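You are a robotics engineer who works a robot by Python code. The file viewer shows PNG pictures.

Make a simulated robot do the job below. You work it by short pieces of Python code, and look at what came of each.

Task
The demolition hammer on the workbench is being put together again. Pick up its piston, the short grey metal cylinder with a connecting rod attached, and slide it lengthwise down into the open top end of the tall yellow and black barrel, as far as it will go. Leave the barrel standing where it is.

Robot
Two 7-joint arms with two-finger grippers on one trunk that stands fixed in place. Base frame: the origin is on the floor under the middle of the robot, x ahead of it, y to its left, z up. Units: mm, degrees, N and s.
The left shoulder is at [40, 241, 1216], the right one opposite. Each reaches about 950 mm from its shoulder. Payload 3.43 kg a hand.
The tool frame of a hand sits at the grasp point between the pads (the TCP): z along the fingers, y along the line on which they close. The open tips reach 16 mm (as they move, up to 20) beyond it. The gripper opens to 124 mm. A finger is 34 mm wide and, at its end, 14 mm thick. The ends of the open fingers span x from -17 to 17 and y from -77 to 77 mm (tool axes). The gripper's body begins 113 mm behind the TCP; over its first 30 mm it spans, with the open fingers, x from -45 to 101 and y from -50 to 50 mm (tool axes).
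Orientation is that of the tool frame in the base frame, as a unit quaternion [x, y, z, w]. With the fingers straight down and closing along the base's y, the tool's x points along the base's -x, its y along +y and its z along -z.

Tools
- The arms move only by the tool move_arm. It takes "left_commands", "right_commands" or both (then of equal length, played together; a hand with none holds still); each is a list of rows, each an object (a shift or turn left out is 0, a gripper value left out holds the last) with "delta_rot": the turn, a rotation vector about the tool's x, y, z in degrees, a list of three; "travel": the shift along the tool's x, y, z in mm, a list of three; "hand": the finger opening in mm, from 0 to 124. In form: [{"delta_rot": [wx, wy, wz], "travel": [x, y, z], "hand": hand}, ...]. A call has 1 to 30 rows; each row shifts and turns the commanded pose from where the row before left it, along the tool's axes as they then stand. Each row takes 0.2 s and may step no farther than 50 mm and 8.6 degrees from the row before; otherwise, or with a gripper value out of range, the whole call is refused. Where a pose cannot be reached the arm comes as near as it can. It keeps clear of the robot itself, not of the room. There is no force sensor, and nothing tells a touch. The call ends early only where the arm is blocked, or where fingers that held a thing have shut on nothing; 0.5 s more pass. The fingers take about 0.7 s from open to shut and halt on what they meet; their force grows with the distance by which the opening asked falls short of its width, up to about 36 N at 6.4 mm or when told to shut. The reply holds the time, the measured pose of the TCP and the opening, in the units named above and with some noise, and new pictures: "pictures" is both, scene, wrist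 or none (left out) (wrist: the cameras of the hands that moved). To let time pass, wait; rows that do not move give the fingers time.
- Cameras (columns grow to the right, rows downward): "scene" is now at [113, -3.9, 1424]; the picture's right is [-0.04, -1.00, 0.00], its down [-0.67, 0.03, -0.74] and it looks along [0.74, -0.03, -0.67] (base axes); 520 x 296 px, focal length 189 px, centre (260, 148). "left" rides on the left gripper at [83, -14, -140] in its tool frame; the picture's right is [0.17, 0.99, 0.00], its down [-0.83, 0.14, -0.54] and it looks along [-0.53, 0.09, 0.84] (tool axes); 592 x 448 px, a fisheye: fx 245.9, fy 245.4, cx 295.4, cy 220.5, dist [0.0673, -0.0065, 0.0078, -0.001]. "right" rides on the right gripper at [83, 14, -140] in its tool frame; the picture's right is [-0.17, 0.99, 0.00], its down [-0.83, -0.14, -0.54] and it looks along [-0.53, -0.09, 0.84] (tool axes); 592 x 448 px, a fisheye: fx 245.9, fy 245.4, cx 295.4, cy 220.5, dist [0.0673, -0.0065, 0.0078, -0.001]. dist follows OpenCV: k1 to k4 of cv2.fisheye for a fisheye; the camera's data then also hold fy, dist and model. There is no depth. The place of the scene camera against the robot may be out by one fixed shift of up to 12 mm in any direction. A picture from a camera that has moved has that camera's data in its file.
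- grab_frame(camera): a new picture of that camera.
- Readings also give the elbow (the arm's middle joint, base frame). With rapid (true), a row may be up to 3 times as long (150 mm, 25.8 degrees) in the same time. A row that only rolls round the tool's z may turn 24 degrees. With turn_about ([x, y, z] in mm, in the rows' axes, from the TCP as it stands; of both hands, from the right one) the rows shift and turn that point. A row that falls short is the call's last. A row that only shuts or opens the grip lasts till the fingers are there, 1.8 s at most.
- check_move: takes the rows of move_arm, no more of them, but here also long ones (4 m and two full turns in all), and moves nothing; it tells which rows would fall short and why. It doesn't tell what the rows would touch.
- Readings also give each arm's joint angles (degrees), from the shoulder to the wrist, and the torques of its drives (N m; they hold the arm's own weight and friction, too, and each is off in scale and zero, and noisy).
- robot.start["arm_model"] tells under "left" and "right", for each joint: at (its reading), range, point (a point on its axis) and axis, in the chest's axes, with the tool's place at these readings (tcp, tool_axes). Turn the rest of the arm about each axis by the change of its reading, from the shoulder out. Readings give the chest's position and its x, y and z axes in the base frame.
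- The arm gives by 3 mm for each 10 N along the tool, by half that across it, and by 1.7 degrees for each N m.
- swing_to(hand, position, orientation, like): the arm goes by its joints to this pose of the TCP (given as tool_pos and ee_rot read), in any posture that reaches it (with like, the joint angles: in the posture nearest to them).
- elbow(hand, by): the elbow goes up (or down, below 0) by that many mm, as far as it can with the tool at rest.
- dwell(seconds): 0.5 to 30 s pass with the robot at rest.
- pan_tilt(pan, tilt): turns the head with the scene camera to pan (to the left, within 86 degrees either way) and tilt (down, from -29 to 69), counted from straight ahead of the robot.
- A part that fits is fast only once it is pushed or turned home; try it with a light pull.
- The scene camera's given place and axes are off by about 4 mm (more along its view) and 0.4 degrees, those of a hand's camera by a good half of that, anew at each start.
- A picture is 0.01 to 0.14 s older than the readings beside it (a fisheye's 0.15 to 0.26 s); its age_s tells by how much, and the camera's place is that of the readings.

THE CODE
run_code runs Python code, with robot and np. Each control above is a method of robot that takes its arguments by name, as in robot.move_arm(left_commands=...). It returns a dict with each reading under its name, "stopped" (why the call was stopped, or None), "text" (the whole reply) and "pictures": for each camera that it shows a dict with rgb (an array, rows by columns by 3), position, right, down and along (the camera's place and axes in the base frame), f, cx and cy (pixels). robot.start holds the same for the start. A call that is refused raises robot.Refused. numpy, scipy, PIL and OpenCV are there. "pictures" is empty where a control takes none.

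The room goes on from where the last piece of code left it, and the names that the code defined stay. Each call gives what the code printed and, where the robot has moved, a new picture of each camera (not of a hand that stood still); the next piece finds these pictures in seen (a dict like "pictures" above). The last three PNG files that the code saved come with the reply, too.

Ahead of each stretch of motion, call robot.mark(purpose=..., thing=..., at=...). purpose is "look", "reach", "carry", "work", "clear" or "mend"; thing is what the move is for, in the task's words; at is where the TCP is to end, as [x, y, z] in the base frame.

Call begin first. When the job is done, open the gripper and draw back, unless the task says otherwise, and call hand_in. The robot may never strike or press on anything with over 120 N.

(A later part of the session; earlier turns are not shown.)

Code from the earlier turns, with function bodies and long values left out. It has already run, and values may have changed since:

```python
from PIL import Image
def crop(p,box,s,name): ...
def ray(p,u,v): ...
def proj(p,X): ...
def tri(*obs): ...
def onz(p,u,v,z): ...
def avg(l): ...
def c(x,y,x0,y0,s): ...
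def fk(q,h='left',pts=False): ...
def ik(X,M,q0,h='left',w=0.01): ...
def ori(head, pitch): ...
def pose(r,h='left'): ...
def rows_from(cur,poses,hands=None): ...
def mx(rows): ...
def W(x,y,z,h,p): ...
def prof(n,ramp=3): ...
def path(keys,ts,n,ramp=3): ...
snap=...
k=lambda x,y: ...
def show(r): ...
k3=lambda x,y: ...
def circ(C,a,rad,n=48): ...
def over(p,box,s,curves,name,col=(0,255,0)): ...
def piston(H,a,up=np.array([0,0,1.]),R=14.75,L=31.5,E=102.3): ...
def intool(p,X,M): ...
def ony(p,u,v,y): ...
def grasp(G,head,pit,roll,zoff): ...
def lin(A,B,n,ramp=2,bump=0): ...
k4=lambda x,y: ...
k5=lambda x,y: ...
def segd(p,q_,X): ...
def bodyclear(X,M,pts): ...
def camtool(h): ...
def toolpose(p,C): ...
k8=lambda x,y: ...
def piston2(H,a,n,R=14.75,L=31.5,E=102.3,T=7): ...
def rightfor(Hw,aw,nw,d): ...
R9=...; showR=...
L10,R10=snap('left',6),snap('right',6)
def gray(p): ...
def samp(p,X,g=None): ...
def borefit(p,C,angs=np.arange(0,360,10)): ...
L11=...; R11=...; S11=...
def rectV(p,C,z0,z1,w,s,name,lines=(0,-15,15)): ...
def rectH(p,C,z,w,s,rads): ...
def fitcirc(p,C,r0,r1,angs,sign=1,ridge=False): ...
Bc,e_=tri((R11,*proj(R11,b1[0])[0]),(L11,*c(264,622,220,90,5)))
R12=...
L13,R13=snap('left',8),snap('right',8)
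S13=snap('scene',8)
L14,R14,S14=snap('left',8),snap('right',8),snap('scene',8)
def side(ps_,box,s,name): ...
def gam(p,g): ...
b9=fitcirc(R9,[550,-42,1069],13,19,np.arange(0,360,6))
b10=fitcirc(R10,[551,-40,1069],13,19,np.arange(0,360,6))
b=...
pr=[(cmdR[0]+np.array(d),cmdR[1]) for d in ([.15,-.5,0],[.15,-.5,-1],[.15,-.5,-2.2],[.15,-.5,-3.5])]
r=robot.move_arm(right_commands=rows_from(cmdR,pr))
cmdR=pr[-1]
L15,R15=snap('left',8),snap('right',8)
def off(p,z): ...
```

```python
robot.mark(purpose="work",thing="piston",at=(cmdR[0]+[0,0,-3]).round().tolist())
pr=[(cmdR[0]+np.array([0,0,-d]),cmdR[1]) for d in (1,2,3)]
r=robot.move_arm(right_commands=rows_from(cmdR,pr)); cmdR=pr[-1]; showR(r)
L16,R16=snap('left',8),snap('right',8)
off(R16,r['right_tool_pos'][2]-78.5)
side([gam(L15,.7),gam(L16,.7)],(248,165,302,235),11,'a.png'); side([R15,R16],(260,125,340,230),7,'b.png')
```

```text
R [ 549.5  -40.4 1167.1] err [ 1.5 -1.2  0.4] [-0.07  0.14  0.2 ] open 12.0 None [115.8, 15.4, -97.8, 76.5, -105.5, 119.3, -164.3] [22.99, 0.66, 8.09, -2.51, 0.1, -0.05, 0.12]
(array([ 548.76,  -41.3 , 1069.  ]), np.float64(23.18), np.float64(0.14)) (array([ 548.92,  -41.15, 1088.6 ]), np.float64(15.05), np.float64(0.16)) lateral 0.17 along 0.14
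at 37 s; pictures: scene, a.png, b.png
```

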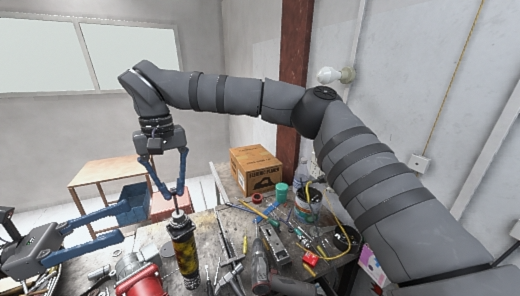

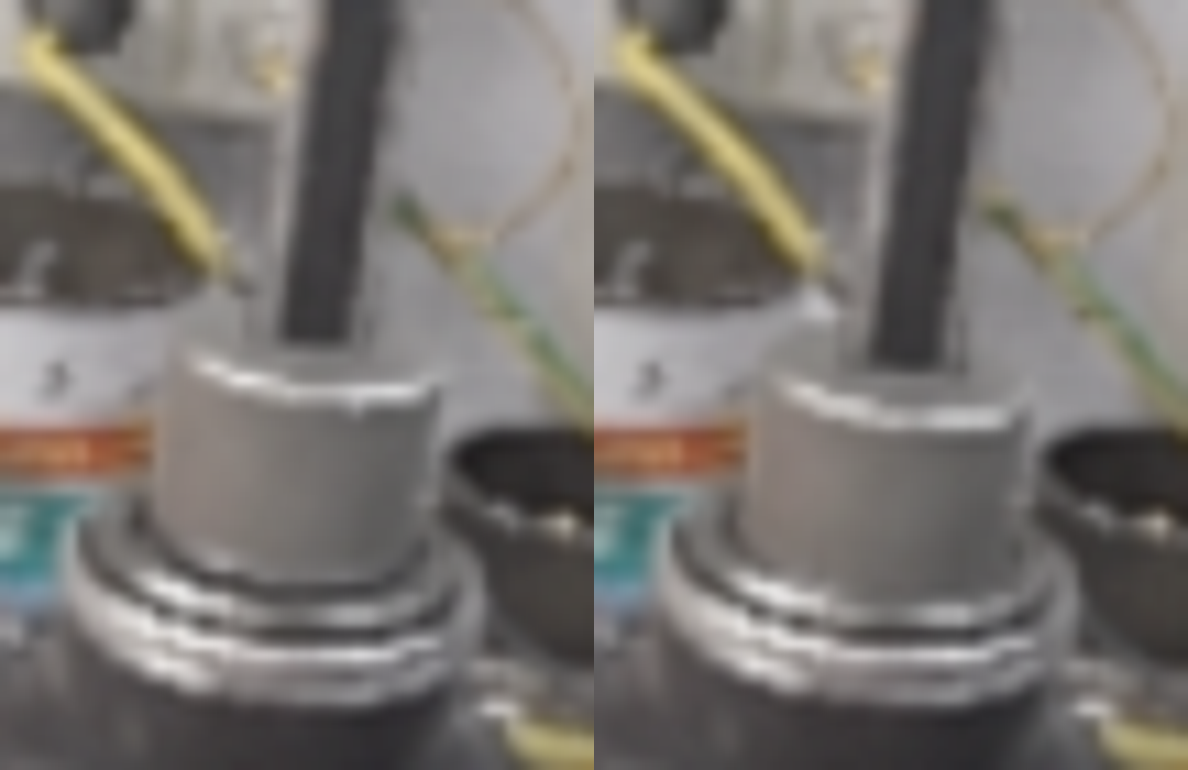

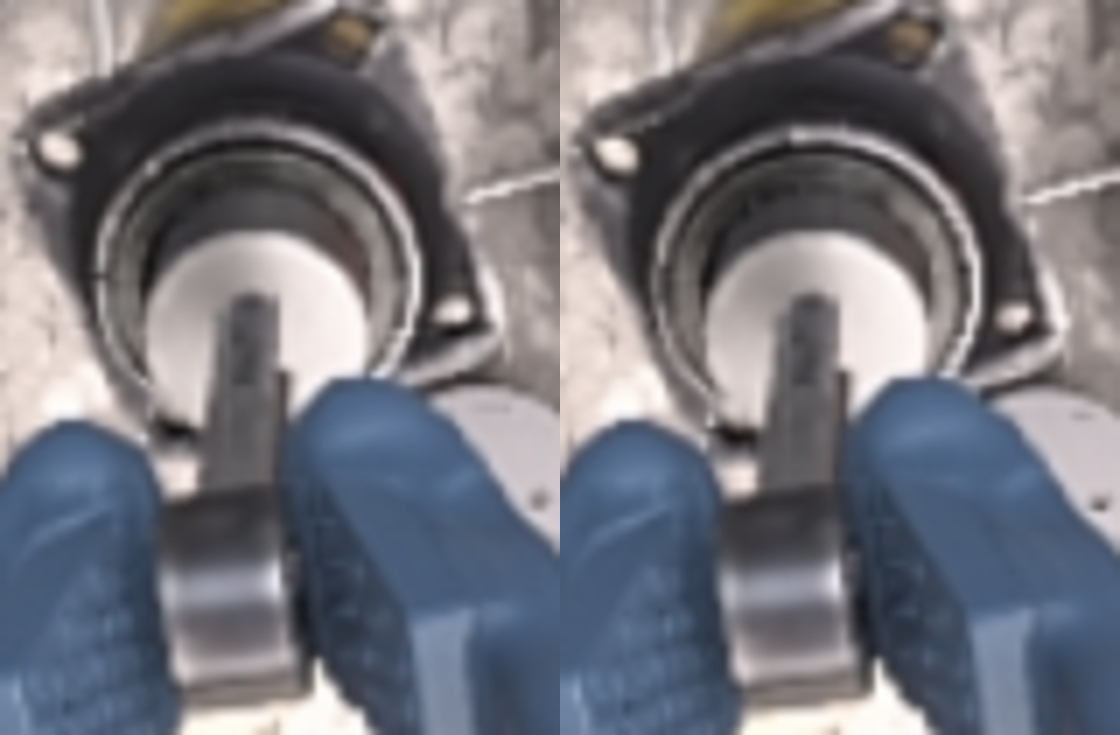

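```python
robot.mark(purpose="work",thing="piston",at=[round(cmdR[0][0]),round(cmdR[0][1]),1095])
for st in (7,11,13,13,14,14):
    pr=[(cmdR[0]+np.array([0,0,-st*d]),cmdR[1]) for d in (1/3,2/3,1)]
    r=robot.move_arm(right_commands=rows_from(cmdR,pr)); cmdR=pr[-1]; showR(r)
    if r['stopped'] or r['right_tool_pos'][2]-cmdR[0][2]>2.4 or r['right_joint torques'][0]<20.3 or abs(r['right_opening']-12)>.3: break
L17,R17,S17=snap('left',8),snap('right',8),snap('scene',8)
rectV(L17,Bc+[-2.9,0,0],1000,1160,45,6,'a.png',(0,-23.5,23.5)); side([R16,R17],(250,125,340,260),6,'b.png'); side([S11,S17],(150,165,210,296),7,'c.png')
```

```text
R [ 548.7  -40.2 1161.2] err [ 0.7 -1.   1.5] [-0.06  0.03  0.08] open 12.0 None [115.2, 15.6, -97.8, 77.0, -105.7, 118.6, -163.7] [21.05, 0.12, 6.99, -1.95, 0.12, -0.06, 0.1]
R [ 549.3  -39.5 1155. ] err [ 1.3 -0.3  6.3] [-0.06  0.03  0.08] open 12.0 None [114.5, 15.9, -97.7, 77.7, -105.9, 117.8, -162.8] [16.0, -0.71, 4.07, -0.67, 0.06, -0.13, 0.1]
at 38 s; pictures: scene, right, a.png, b.png, c.png
```

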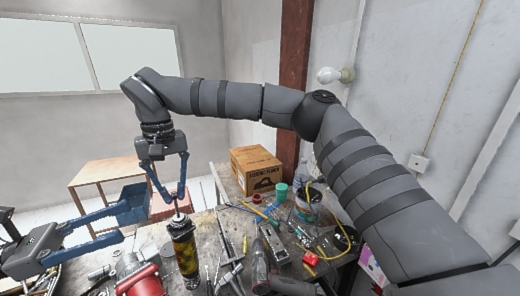

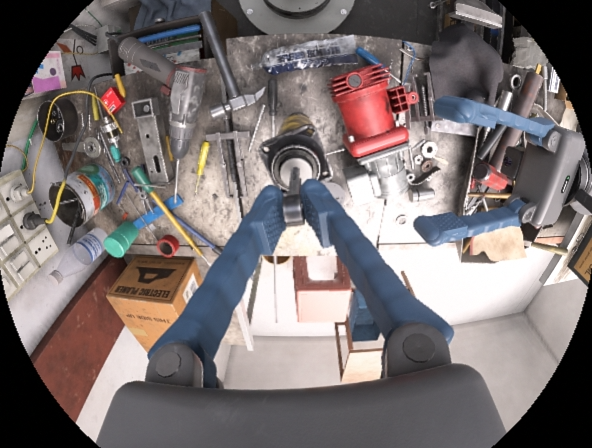

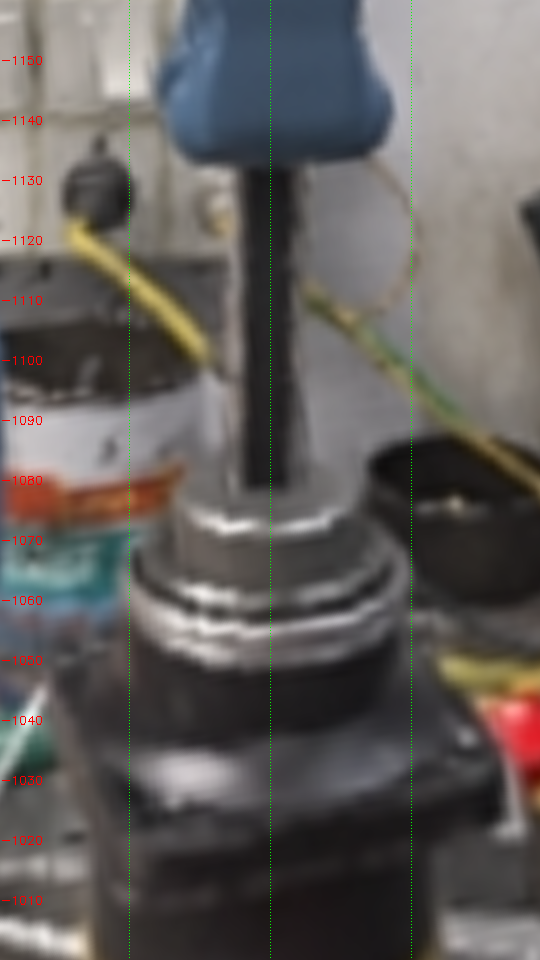

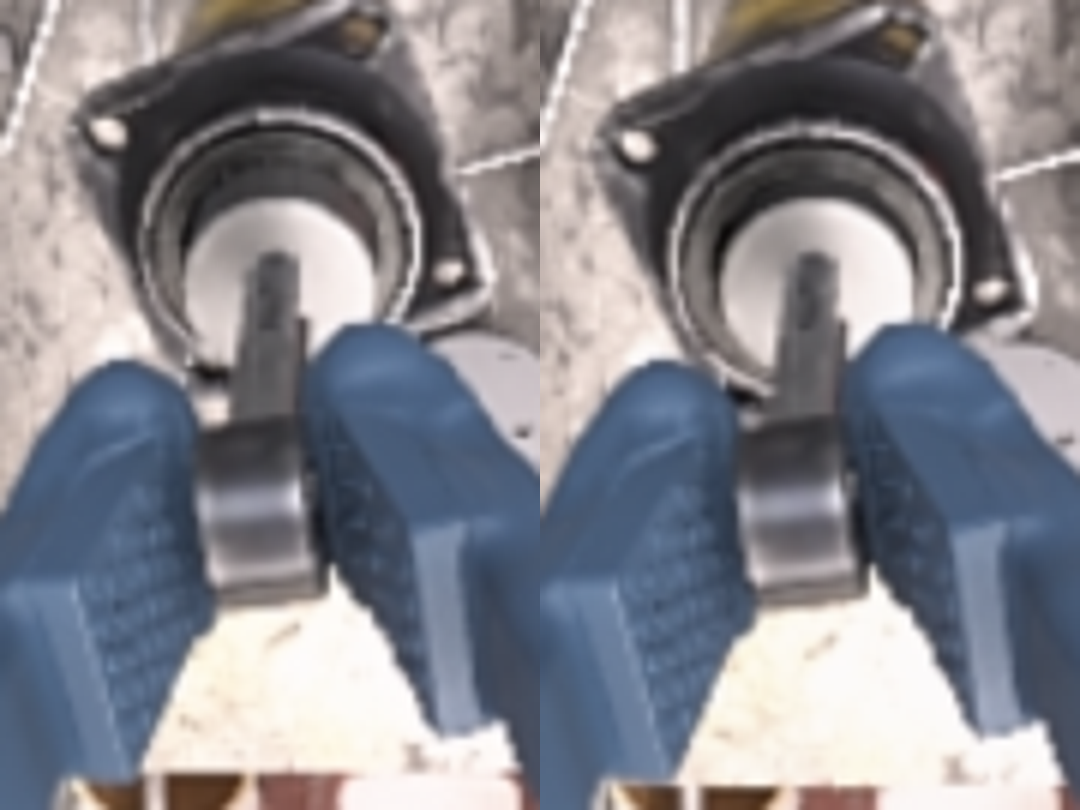

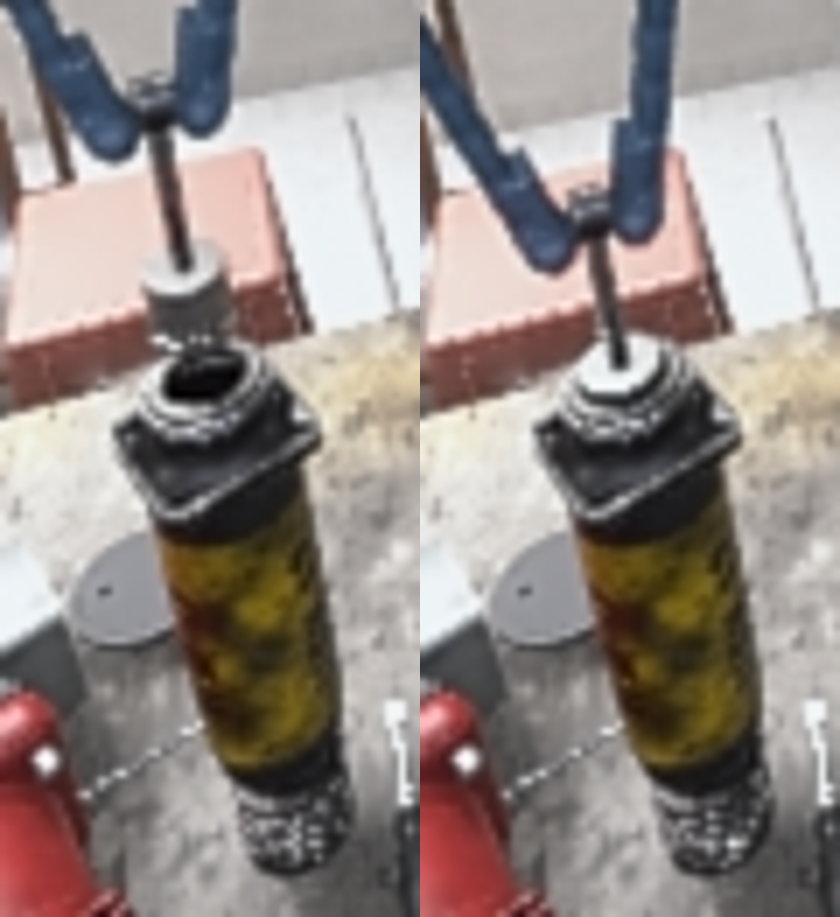

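```python
def down(st,n=3):
    global r,cmdR
    pr=[(cmdR[0]+np.array([0,0,-st*(i+1)/n]),cmdR[1]) for i in range(n)]
    r=robot.move_arm(right_commands=rows_from(cmdR,pr)); cmdR=pr[-1]; showR(r)
down(5)
L18,R18,S18=snap('left',8),snap('right',8),snap('scene',8)
off(R18,r['right_tool_pos'][2]-78.5)
rectV(L18,Bc+[-2.9,0,0],1000,1160,45,6,'a.png',(0,-23.5,23.5)); side([R17,R18],(250,125,340,260),6,'b.png')
```

```text
R [ 549.7  -40.5 1149.5] err [ 1.7 -1.3  5.8] [ 0.17 -0.08  0.08] open 12.0 None [114.1, 16.1, -97.6, 78.3, -106.0, 117.2, -162.2] [15.99, -0.56, 3.95, -0.76, 0.03, -0.08, 0.12]
(array([ 548.82,  -40.8 , 1069.  ]), np.float64(23.05), np.float64(0.41)) (array([ 549.95,  -40.97, 1071.  ]), np.float64(15.33), np.float64(0.1)) lateral -0.03 along 1.14
at 39 s; pictures: scene, right, a.png, b.png
```

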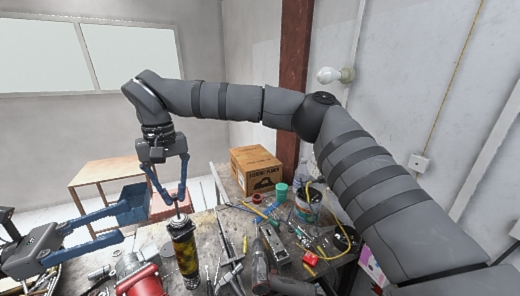

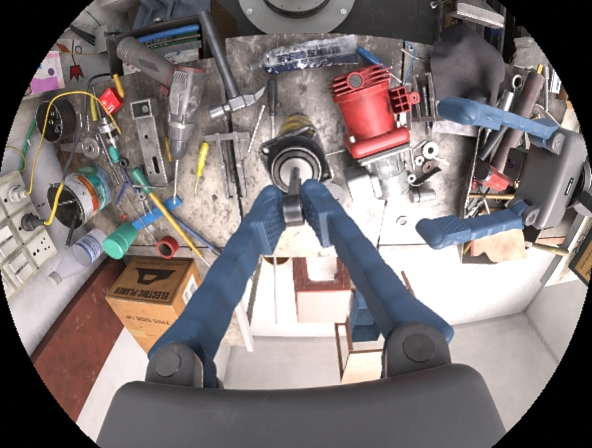

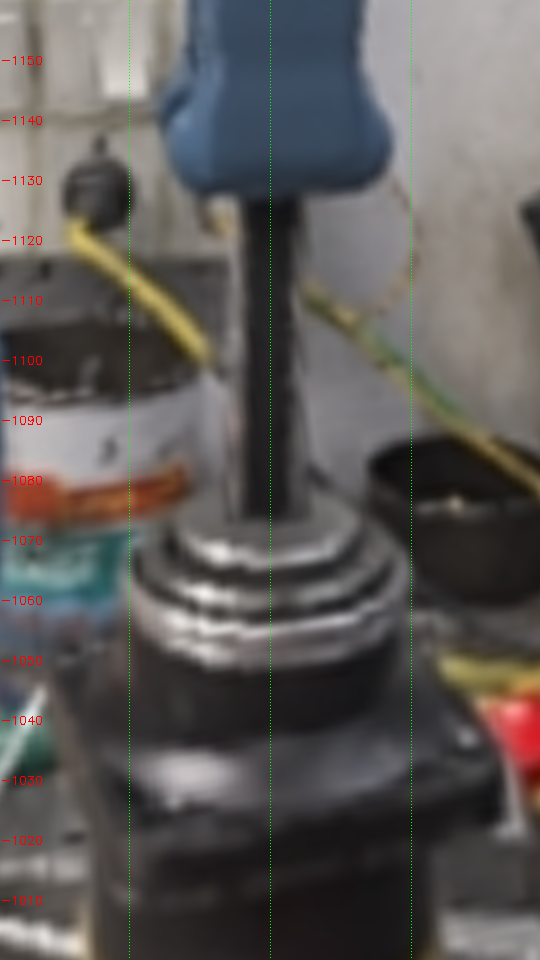

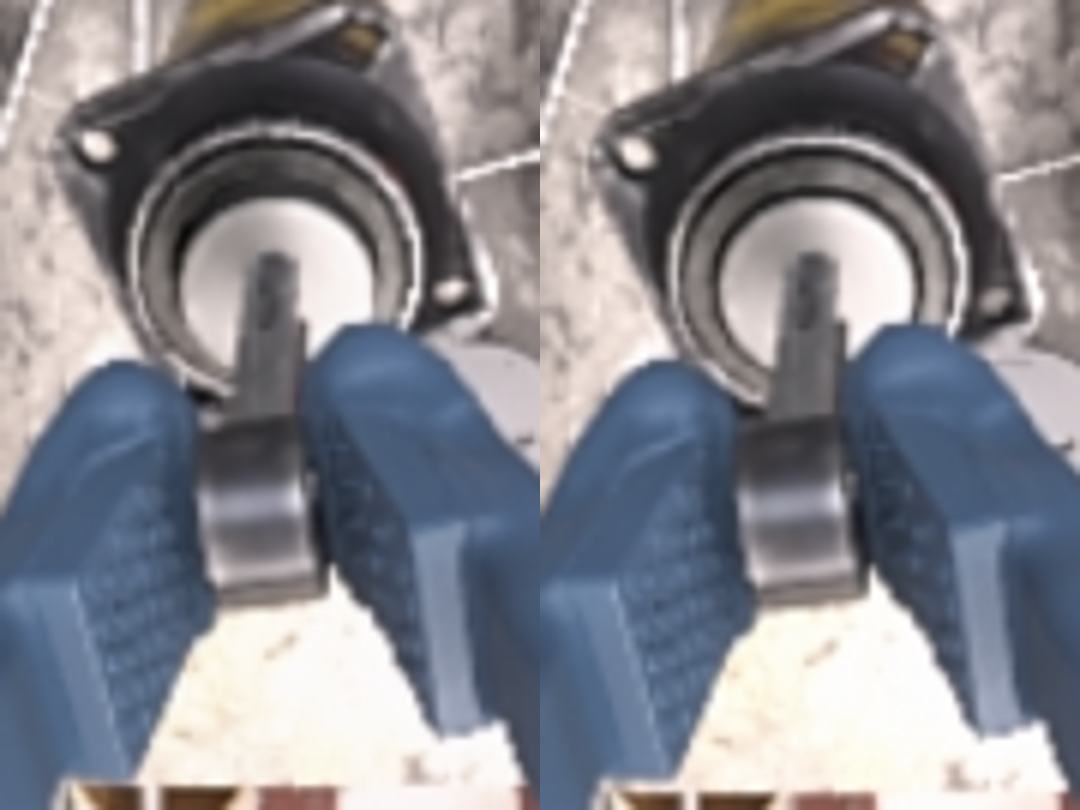

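```python
for i in range(7):
    st=min(9,r['right_tool_pos'][2]-1095)
    if st<2: break
    down(st)
    if r['stopped'] or r['right_tool_pos'][2]-cmdR[0][2]>8.3 or abs(r['right_opening']-12)>.3: break
L19,R19,S19=snap('left',8),snap('right',8),snap('scene',8)
rectV(L19,Bc+[-2.9,0,0],1000,1160,45,6,'a.png',(0,-23.5,23.5)); side([R18,R19],(250,125,340,260),6,'b.png'); side([S11,S19],(150,165,210,296),7,'c.png')
```

```text
R [ 549.8  -40.7 1139.7] err [ 1.8 -1.5  5. ] [ 0.18 -0.19  0.08] open 12.0 None [113.2, 16.4, -97.6, 79.1, -106.3, 116.3, -161.2] [15.91, -1.61, 3.76, -1.2, 0.08, -0.07, 0.06]
R [ 548.8  -40.5 1131.4] err [ 0.8 -1.3  5.7] [ 0.17 -0.08  0.08] open 12.0 None [112.4, 16.7, -97.6, 79.9, -106.5, 115.4, -160.2] [16.07, -0.64, 4.12, -0.57, 0.07, -0.09, 0.11]
R [ 548.3  -39.4 1122.7] err [ 0.3 -0.2  6. ] [ 0.17 -0.08  0.08] open 12.0 None [111.5, 16.9, -97.7, 80.6, -106.7, 114.4, -159.4] [16.15, -0.64, 4.18, -0.61, 0.02, -0.1, 0.11]
R [ 549.3  -39.1 1114.2] err [1.3 0.1 6.5] [ 0.17 -0.08  0.08] open 12.0 None [110.7, 17.0, -97.8, 81.0, -107.0, 113.6, -158.7] [16.09, -0.69, 4.32, -0.61, 0.03, -0.1, 0.12]
R [ 549.6  -39.5 1104.3] err [ 1.6 -0.3  5.6] [ 0.17 -0.08  0.08] open 12.0 None [109.9, 17.1, -97.9, 81.5, -107.3, 112.7, -158.0] [16.13, -0.57, 4.18, -0.5, 0.07, -0.1, 0.13]
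R [ 549.3  -39.9 1096.5] err [ 1.3 -0.7  6.8] [ 0.18 -0.19  0.08] open 12.0 None [109.0, 17.4, -98.1, 82.1, -107.6, 111.8, -157.3] [16.21, -0.66, 4.03, -0.8, 0.02, -0.11, 0.1]
at 46 s; pictures: scene, right, a.png, b.png, c.png
```

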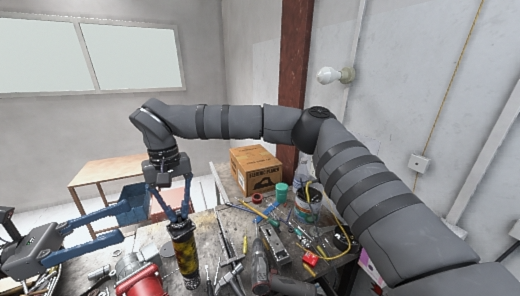

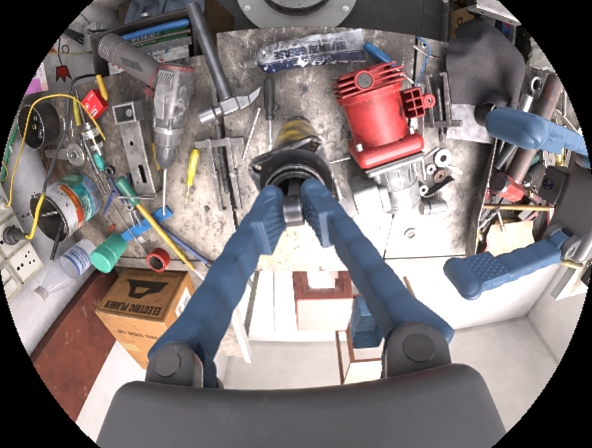

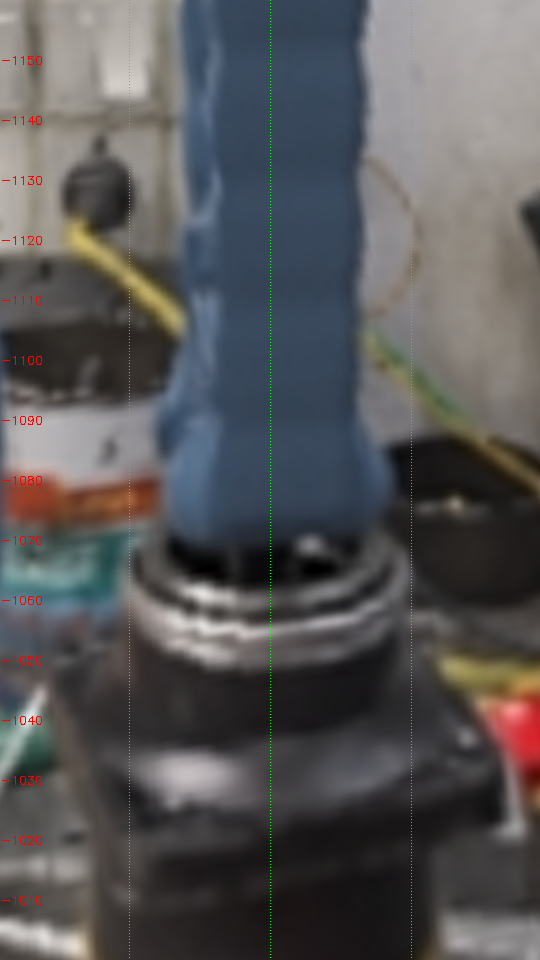

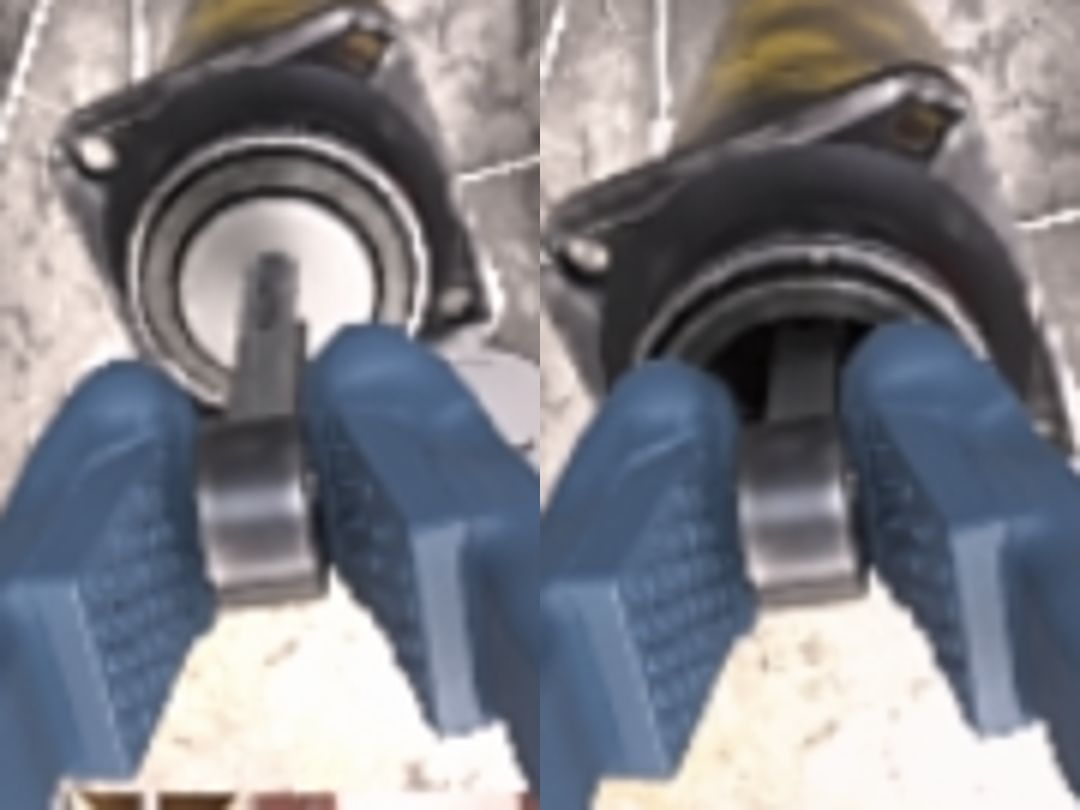

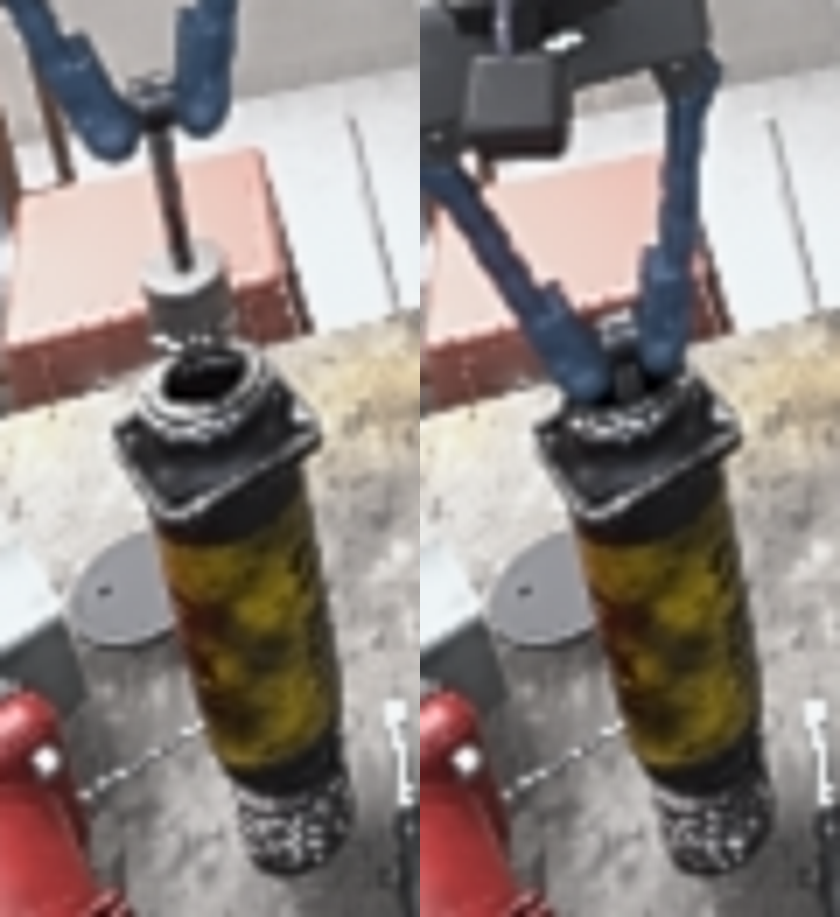

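```python
robot.mark(purpose="work",thing="piston",at=[549,-40,1092])
down(4.5,2)
L20=snap('left',8)
rectV(L20,Bc+[-2.9,0,0],1020,1120,45,7,'a.png',(0,-23.5,23.5))
```

```text
R [ 550.4  -39.7 1091.2] err [ 2.4 -0.5  6. ] [ 0.06 -0.08  0.08] open 12.0 None [108.6, 17.5, -98.1, 82.4, -107.7, 111.4, -156.9] [16.39, -0.74, 4.02, -0.5, 0.0, -0.1, 0.11]
at 47 s; pictures: scene, right, a.png
```

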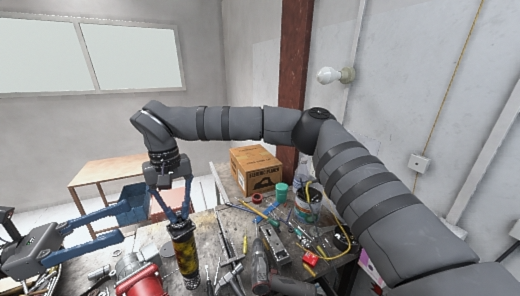

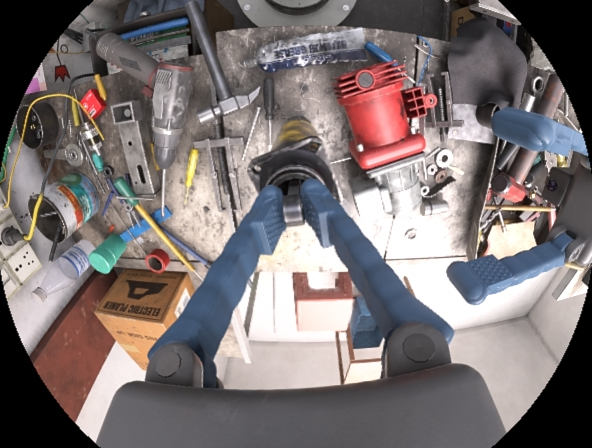

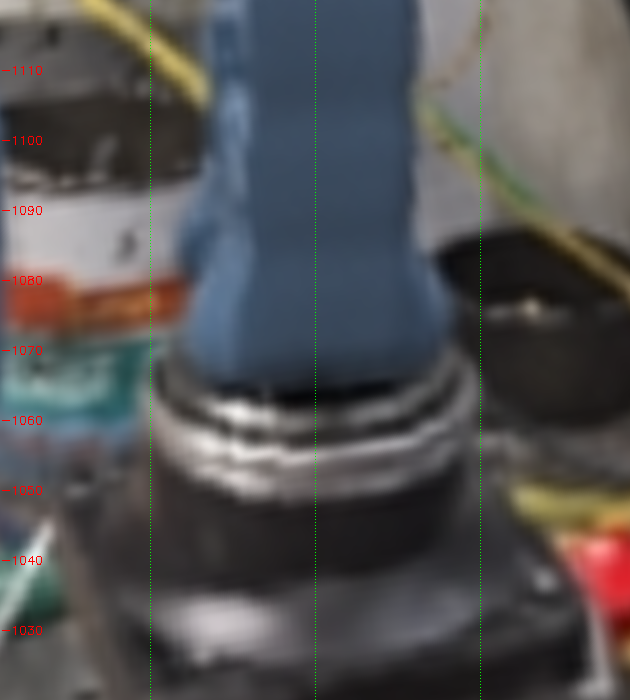

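```python
robot.mark(purpose="reach",thing="piston",at=[549,-40,1121])
dz=[3,6,6,6,12,22,31,37,37]
pr=[(cmdR[0]+np.array([0,0,d]),cmdR[1]) for d in dz]
r=robot.move_arm(right_commands=rows_from(cmdR,pr,hands=[None,None,None,22,None,None,None,None,None])); cmdR=pr[-1]; showR(r)
L21,R21,S21=snap('left',8),snap('right',8),snap('scene',8)
rectV(L21,Bc+[-2.9,0,0],1020,1130,45,7,'a.png',(0,-23.5,23.5)); crop(R21,(250,125,340,260),6,'b.png'); side([S11,S21],(150,165,210,296),7,'c.png')
```

```text
R [ 548.4  -40.9 1121.1] err [ 0.4 -1.7 -1.1] [-0.06  0.03  0.08] open 21.8 None [111.8, 17.0, -98.2, 80.7, -106.2, 114.0, -159.4] [23.72, 0.3, 7.94, -2.58, 0.19, 0.11, 0.04]
at 49 s; pictures: scene, right, a.png, b.png, c.png
```

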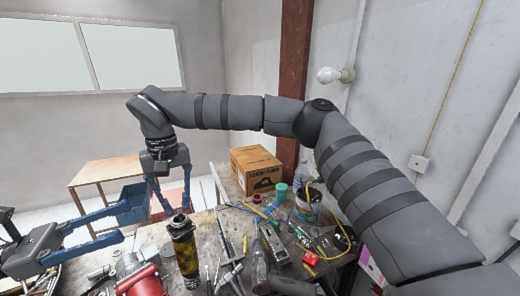

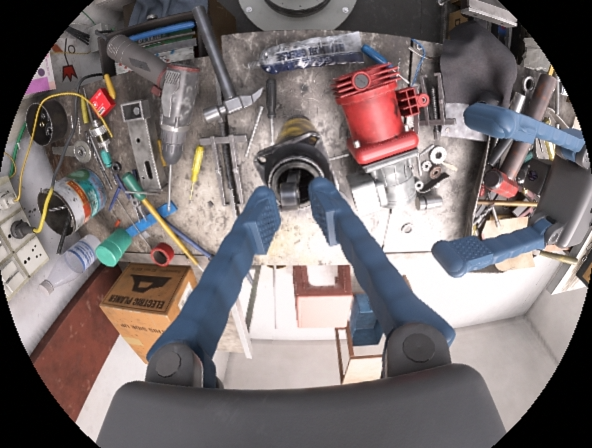

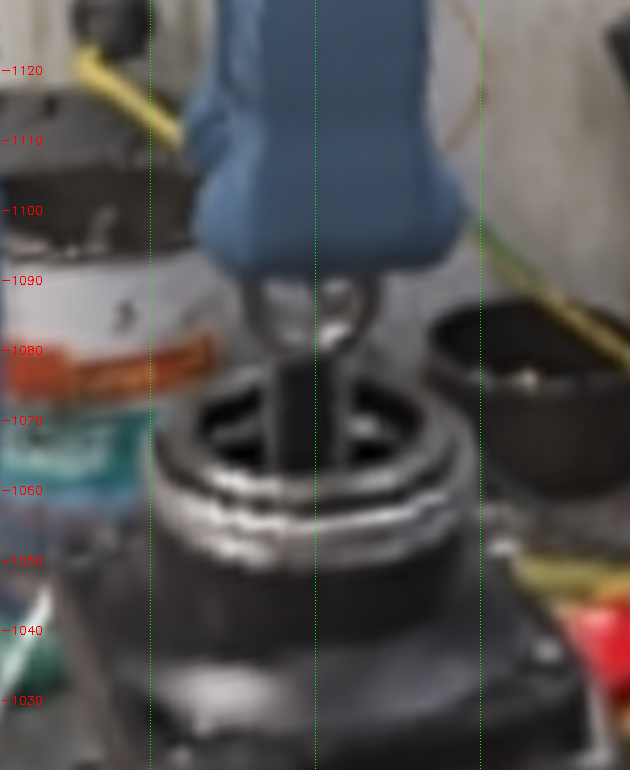

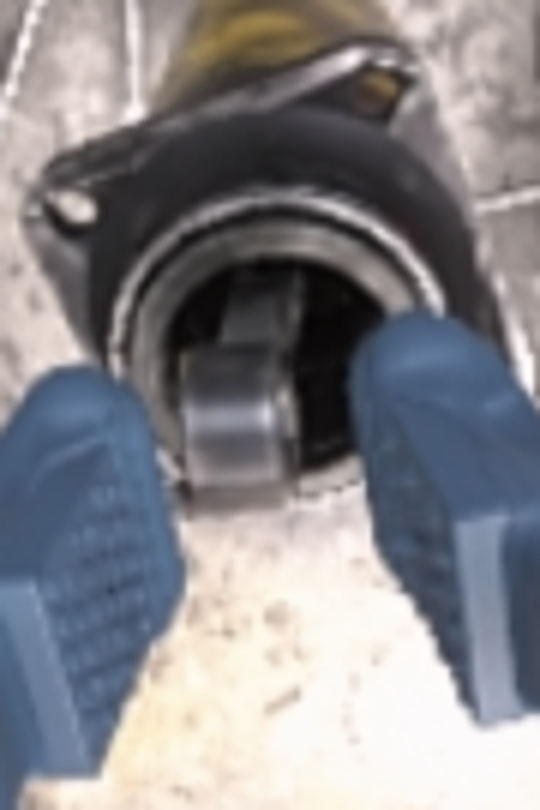

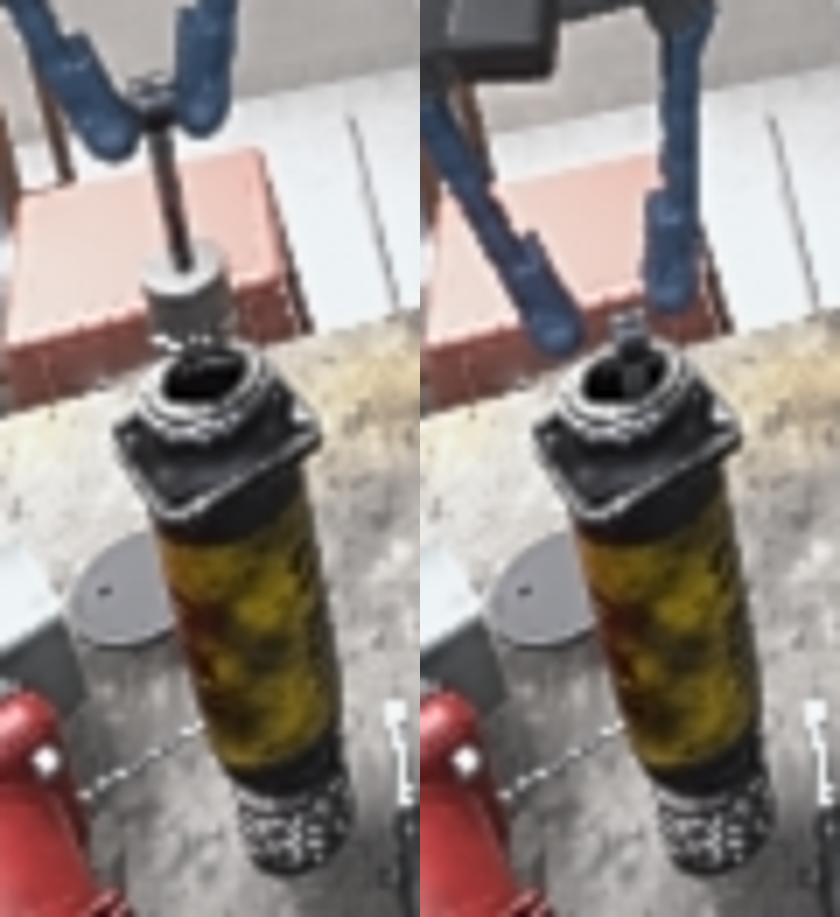

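```python
ey=onz(R21,*c(232,428,250,125,6),1088); ey0=onz(R19,*c(790-540,510,250,125,6),1093)
b=fitcirc(R21,[549,-40,1069],20.5,26,np.arange(100,250,4),ridge=True); print(ey,ey0,b)
sh=np.array([0.5,np.clip((ey[1]-ey0[1])*.7+.8,-3,0),0]); print(sh)
robot.mark(purpose="work",thing="piston",at=[549,-42,1092])
pr=[(cmdR[0]+sh+[0,0,1],cmdR[1])]*2
r=robot.move_arm(right_commands=rows_from(cmdR,pr,hands=[None,0])); cmdR=pr[-1]; showR(r)
if r['right_opening']<3:
    down(11,4); down(7)
L22,R22,S22=snap('left',8),snap('right',8),snap('scene',8)
rectV(L22,Bc+[-2.9,0,0],1020,1130,45,7,'a.png',(0,-23.5,23.5)); crop(R22,(250,125,340,260),6,'b.png'); side([S21,S22],(150,165,210,296),7,'c.png')
```

```text
[ 552.4  -48.4 1088. ] [ 548.1  -43.3 1093. ] (array([ 551.01,  -42.26, 1069.  ]), np.float64(23.29), np.float64(0.1))
[ 0.5  -2.77  0.  ]
R [ 550.4  -43.5 1122.4] err [ 1.9 -1.6 -0.8] [ 0.05  0.03 -0.03] open 0.2 None [111.9, 17.2, -98.4, 80.7, -106.1, 114.1, -159.7] [23.49, 0.17, 8.37, -2.17, 0.09, -0.04, 0.12]
R [ 552.   -42.3 1115.3] err [ 3.5 -0.4  3.1] [ 0.17 -0.08 -0.03] open 0.2 None [111.2, 17.4, -98.4, 81.2, -106.4, 113.2, -159.0] [19.29, -0.93, 5.95, -1.48, 0.01, 0.03, 0.1]
R [ 550.4  -42.4 1113. ] err [ 1.9 -0.5  7.8] [ 0.06 -0.31  0.08] open 0.2 None [110.1, 17.6, -97.0, 81.4, -108.2, 114.1, -159.0] [14.79, -0.34, 3.34, -0.33, -0.03, 0.18, 0.11]
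at 52 s; pictures: scene, right, a.png, b.png, c.png
```

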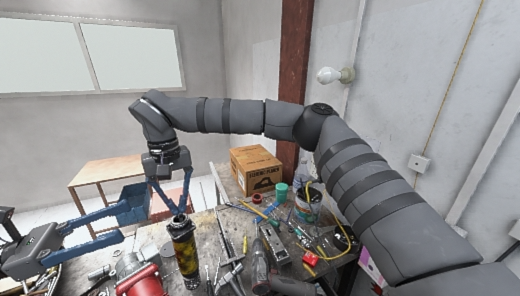

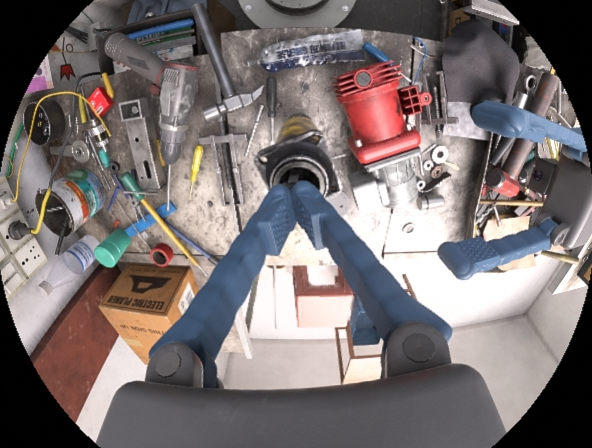

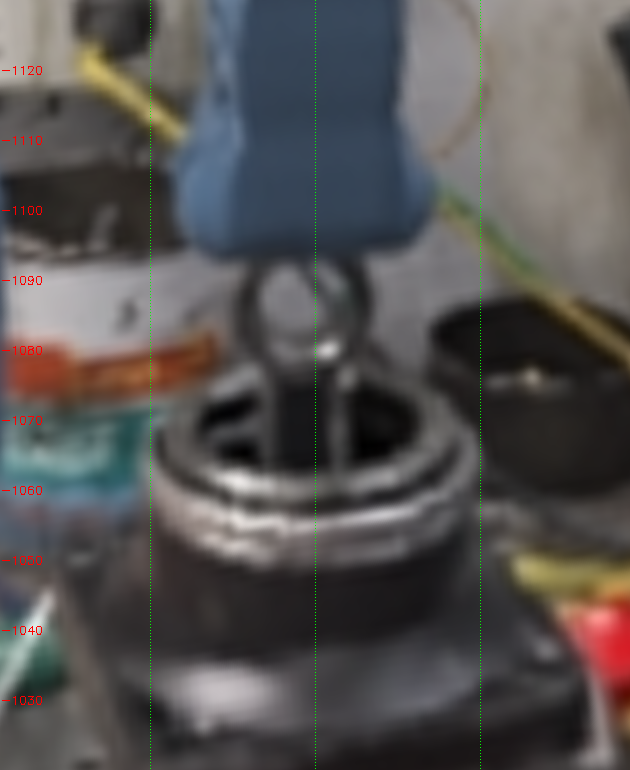

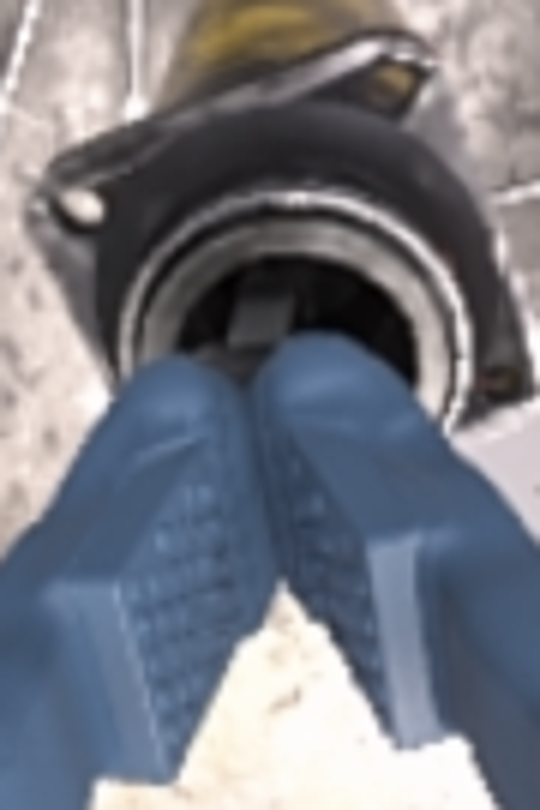

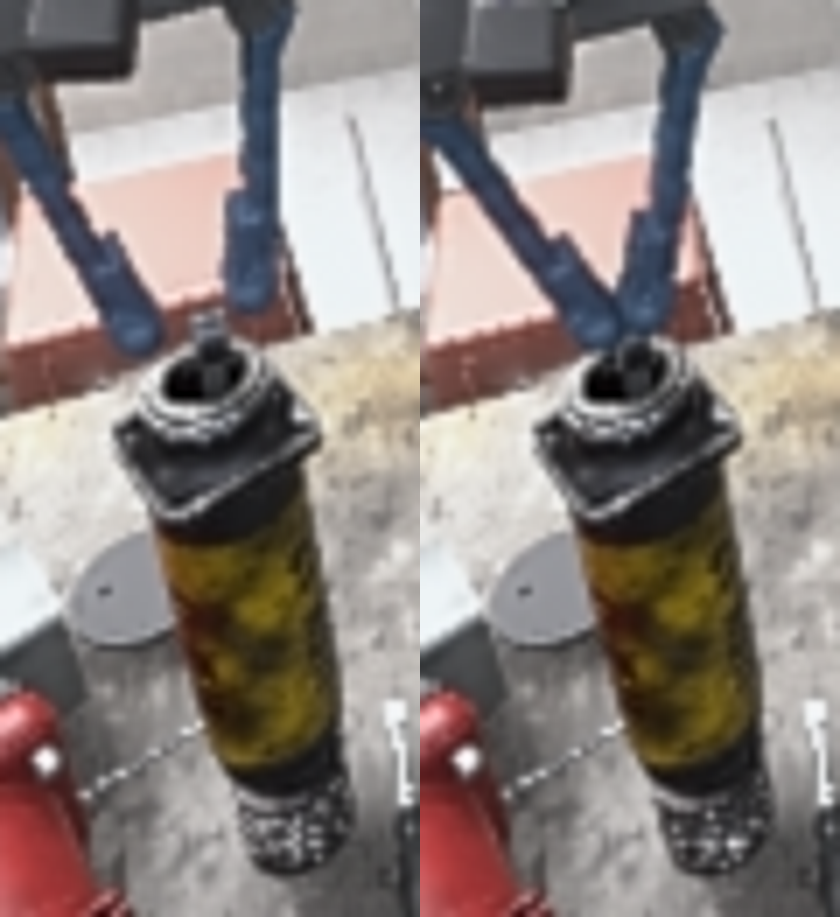

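```python
down(6)
L23,R23=snap('left',8),snap('right',8)
rectV(L23,Bc+[-2.9,0,0],1020,1130,45,7,'a.png',(0,-23.5,23.5)); side([R22,R23],(250,125,340,230),6,'b.png')
```

```text
R [ 550.8  -41.7 1108.4] err [2.3 0.2 9.2] [ 0.06 -0.31  0.08] open 0.2 None [109.6, 17.7, -97.1, 81.8, -108.4, 113.6, -158.5] [13.03, -0.99, 2.16, 0.09, 0.16, 0.04, 0.13]
at 53 s; pictures: scene, right, a.png, b.png
```

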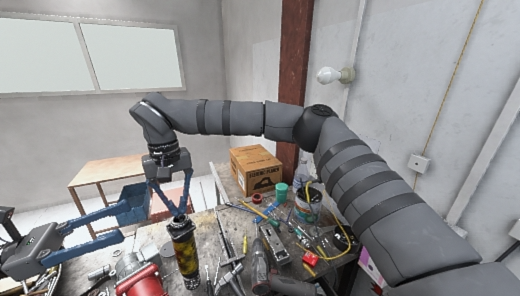

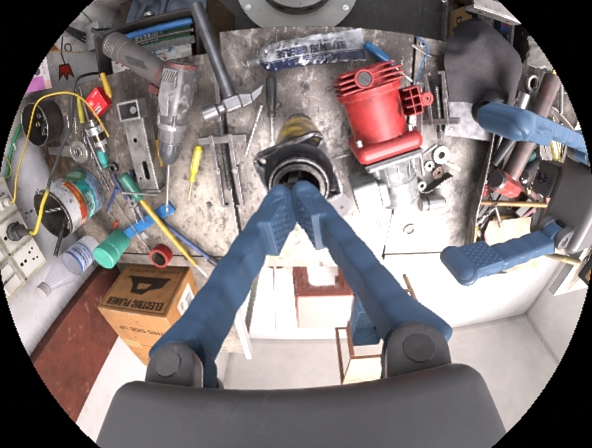

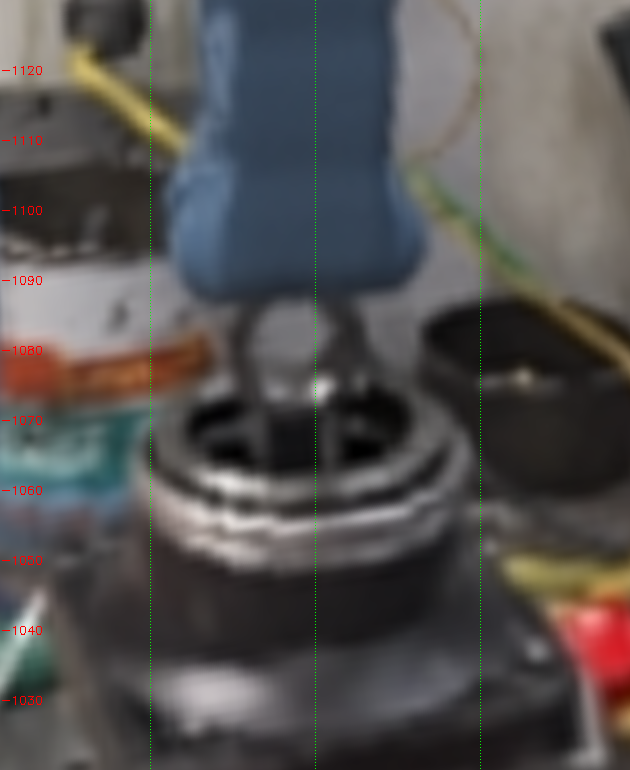

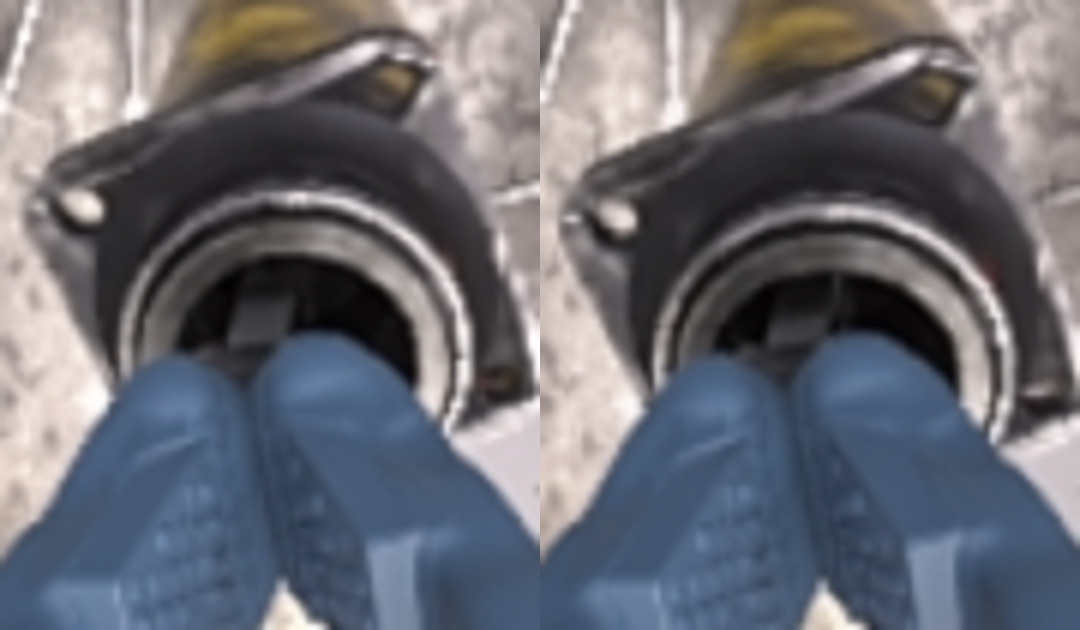

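```python
for i in range(4):
    z0=r['right_tool_pos'][2]; st=min(6,z0-1090.5)
    if st<2: break
    down(st)
    if r['stopped'] or z0-r['right_tool_pos'][2]<st*.45 or r['right_tool_pos'][2]-cmdR[0][2]>13: break
L24,R24,S24=snap('left',8),snap('right',8),snap('scene',8)
rectV(L24,Bc+[-2.9,0,0],1020,1130,45,7,'a.png',(0,-23.5,23.5)); side([R23,R24],(250,125,340,230),6,'b.png'); side([S21,S24],(150,165,210,296),7,'c.png')
```

```text
R [ 550.2  -42.9 1102.2] err [ 1.7 -1.   9. ] [ 0.3  -0.42 -0.03] open 0.2 None [109.0, 17.8, -97.2, 82.2, -108.6, 113.0, -157.9] [13.88, -0.84, 2.77, 0.04, 0.28, 0.0, 0.1]
R [ 549.9  -42.5 1097.3] err [ 1.4 -0.6 10.1] [ 0.3  -0.42 -0.03] open 0.2 None [108.5, 17.9, -97.2, 82.6, -108.7, 112.4, -157.4] [13.81, -0.86, 2.61, 0.12, 0.27, 0.04, 0.09]
R [ 550.8  -43.  1089.7] err [ 2.3 -1.1  8.5] [ 0.3  -0.42 -0.03] open 0.2 None [107.9, 18.0, -97.3, 83.0, -108.9, 111.9, -156.9] [13.9, -1.0, 2.66, 0.09, 0.23, 0.0, 0.09]
at 56 s; pictures: scene, right, a.png, b.png, c.png
```

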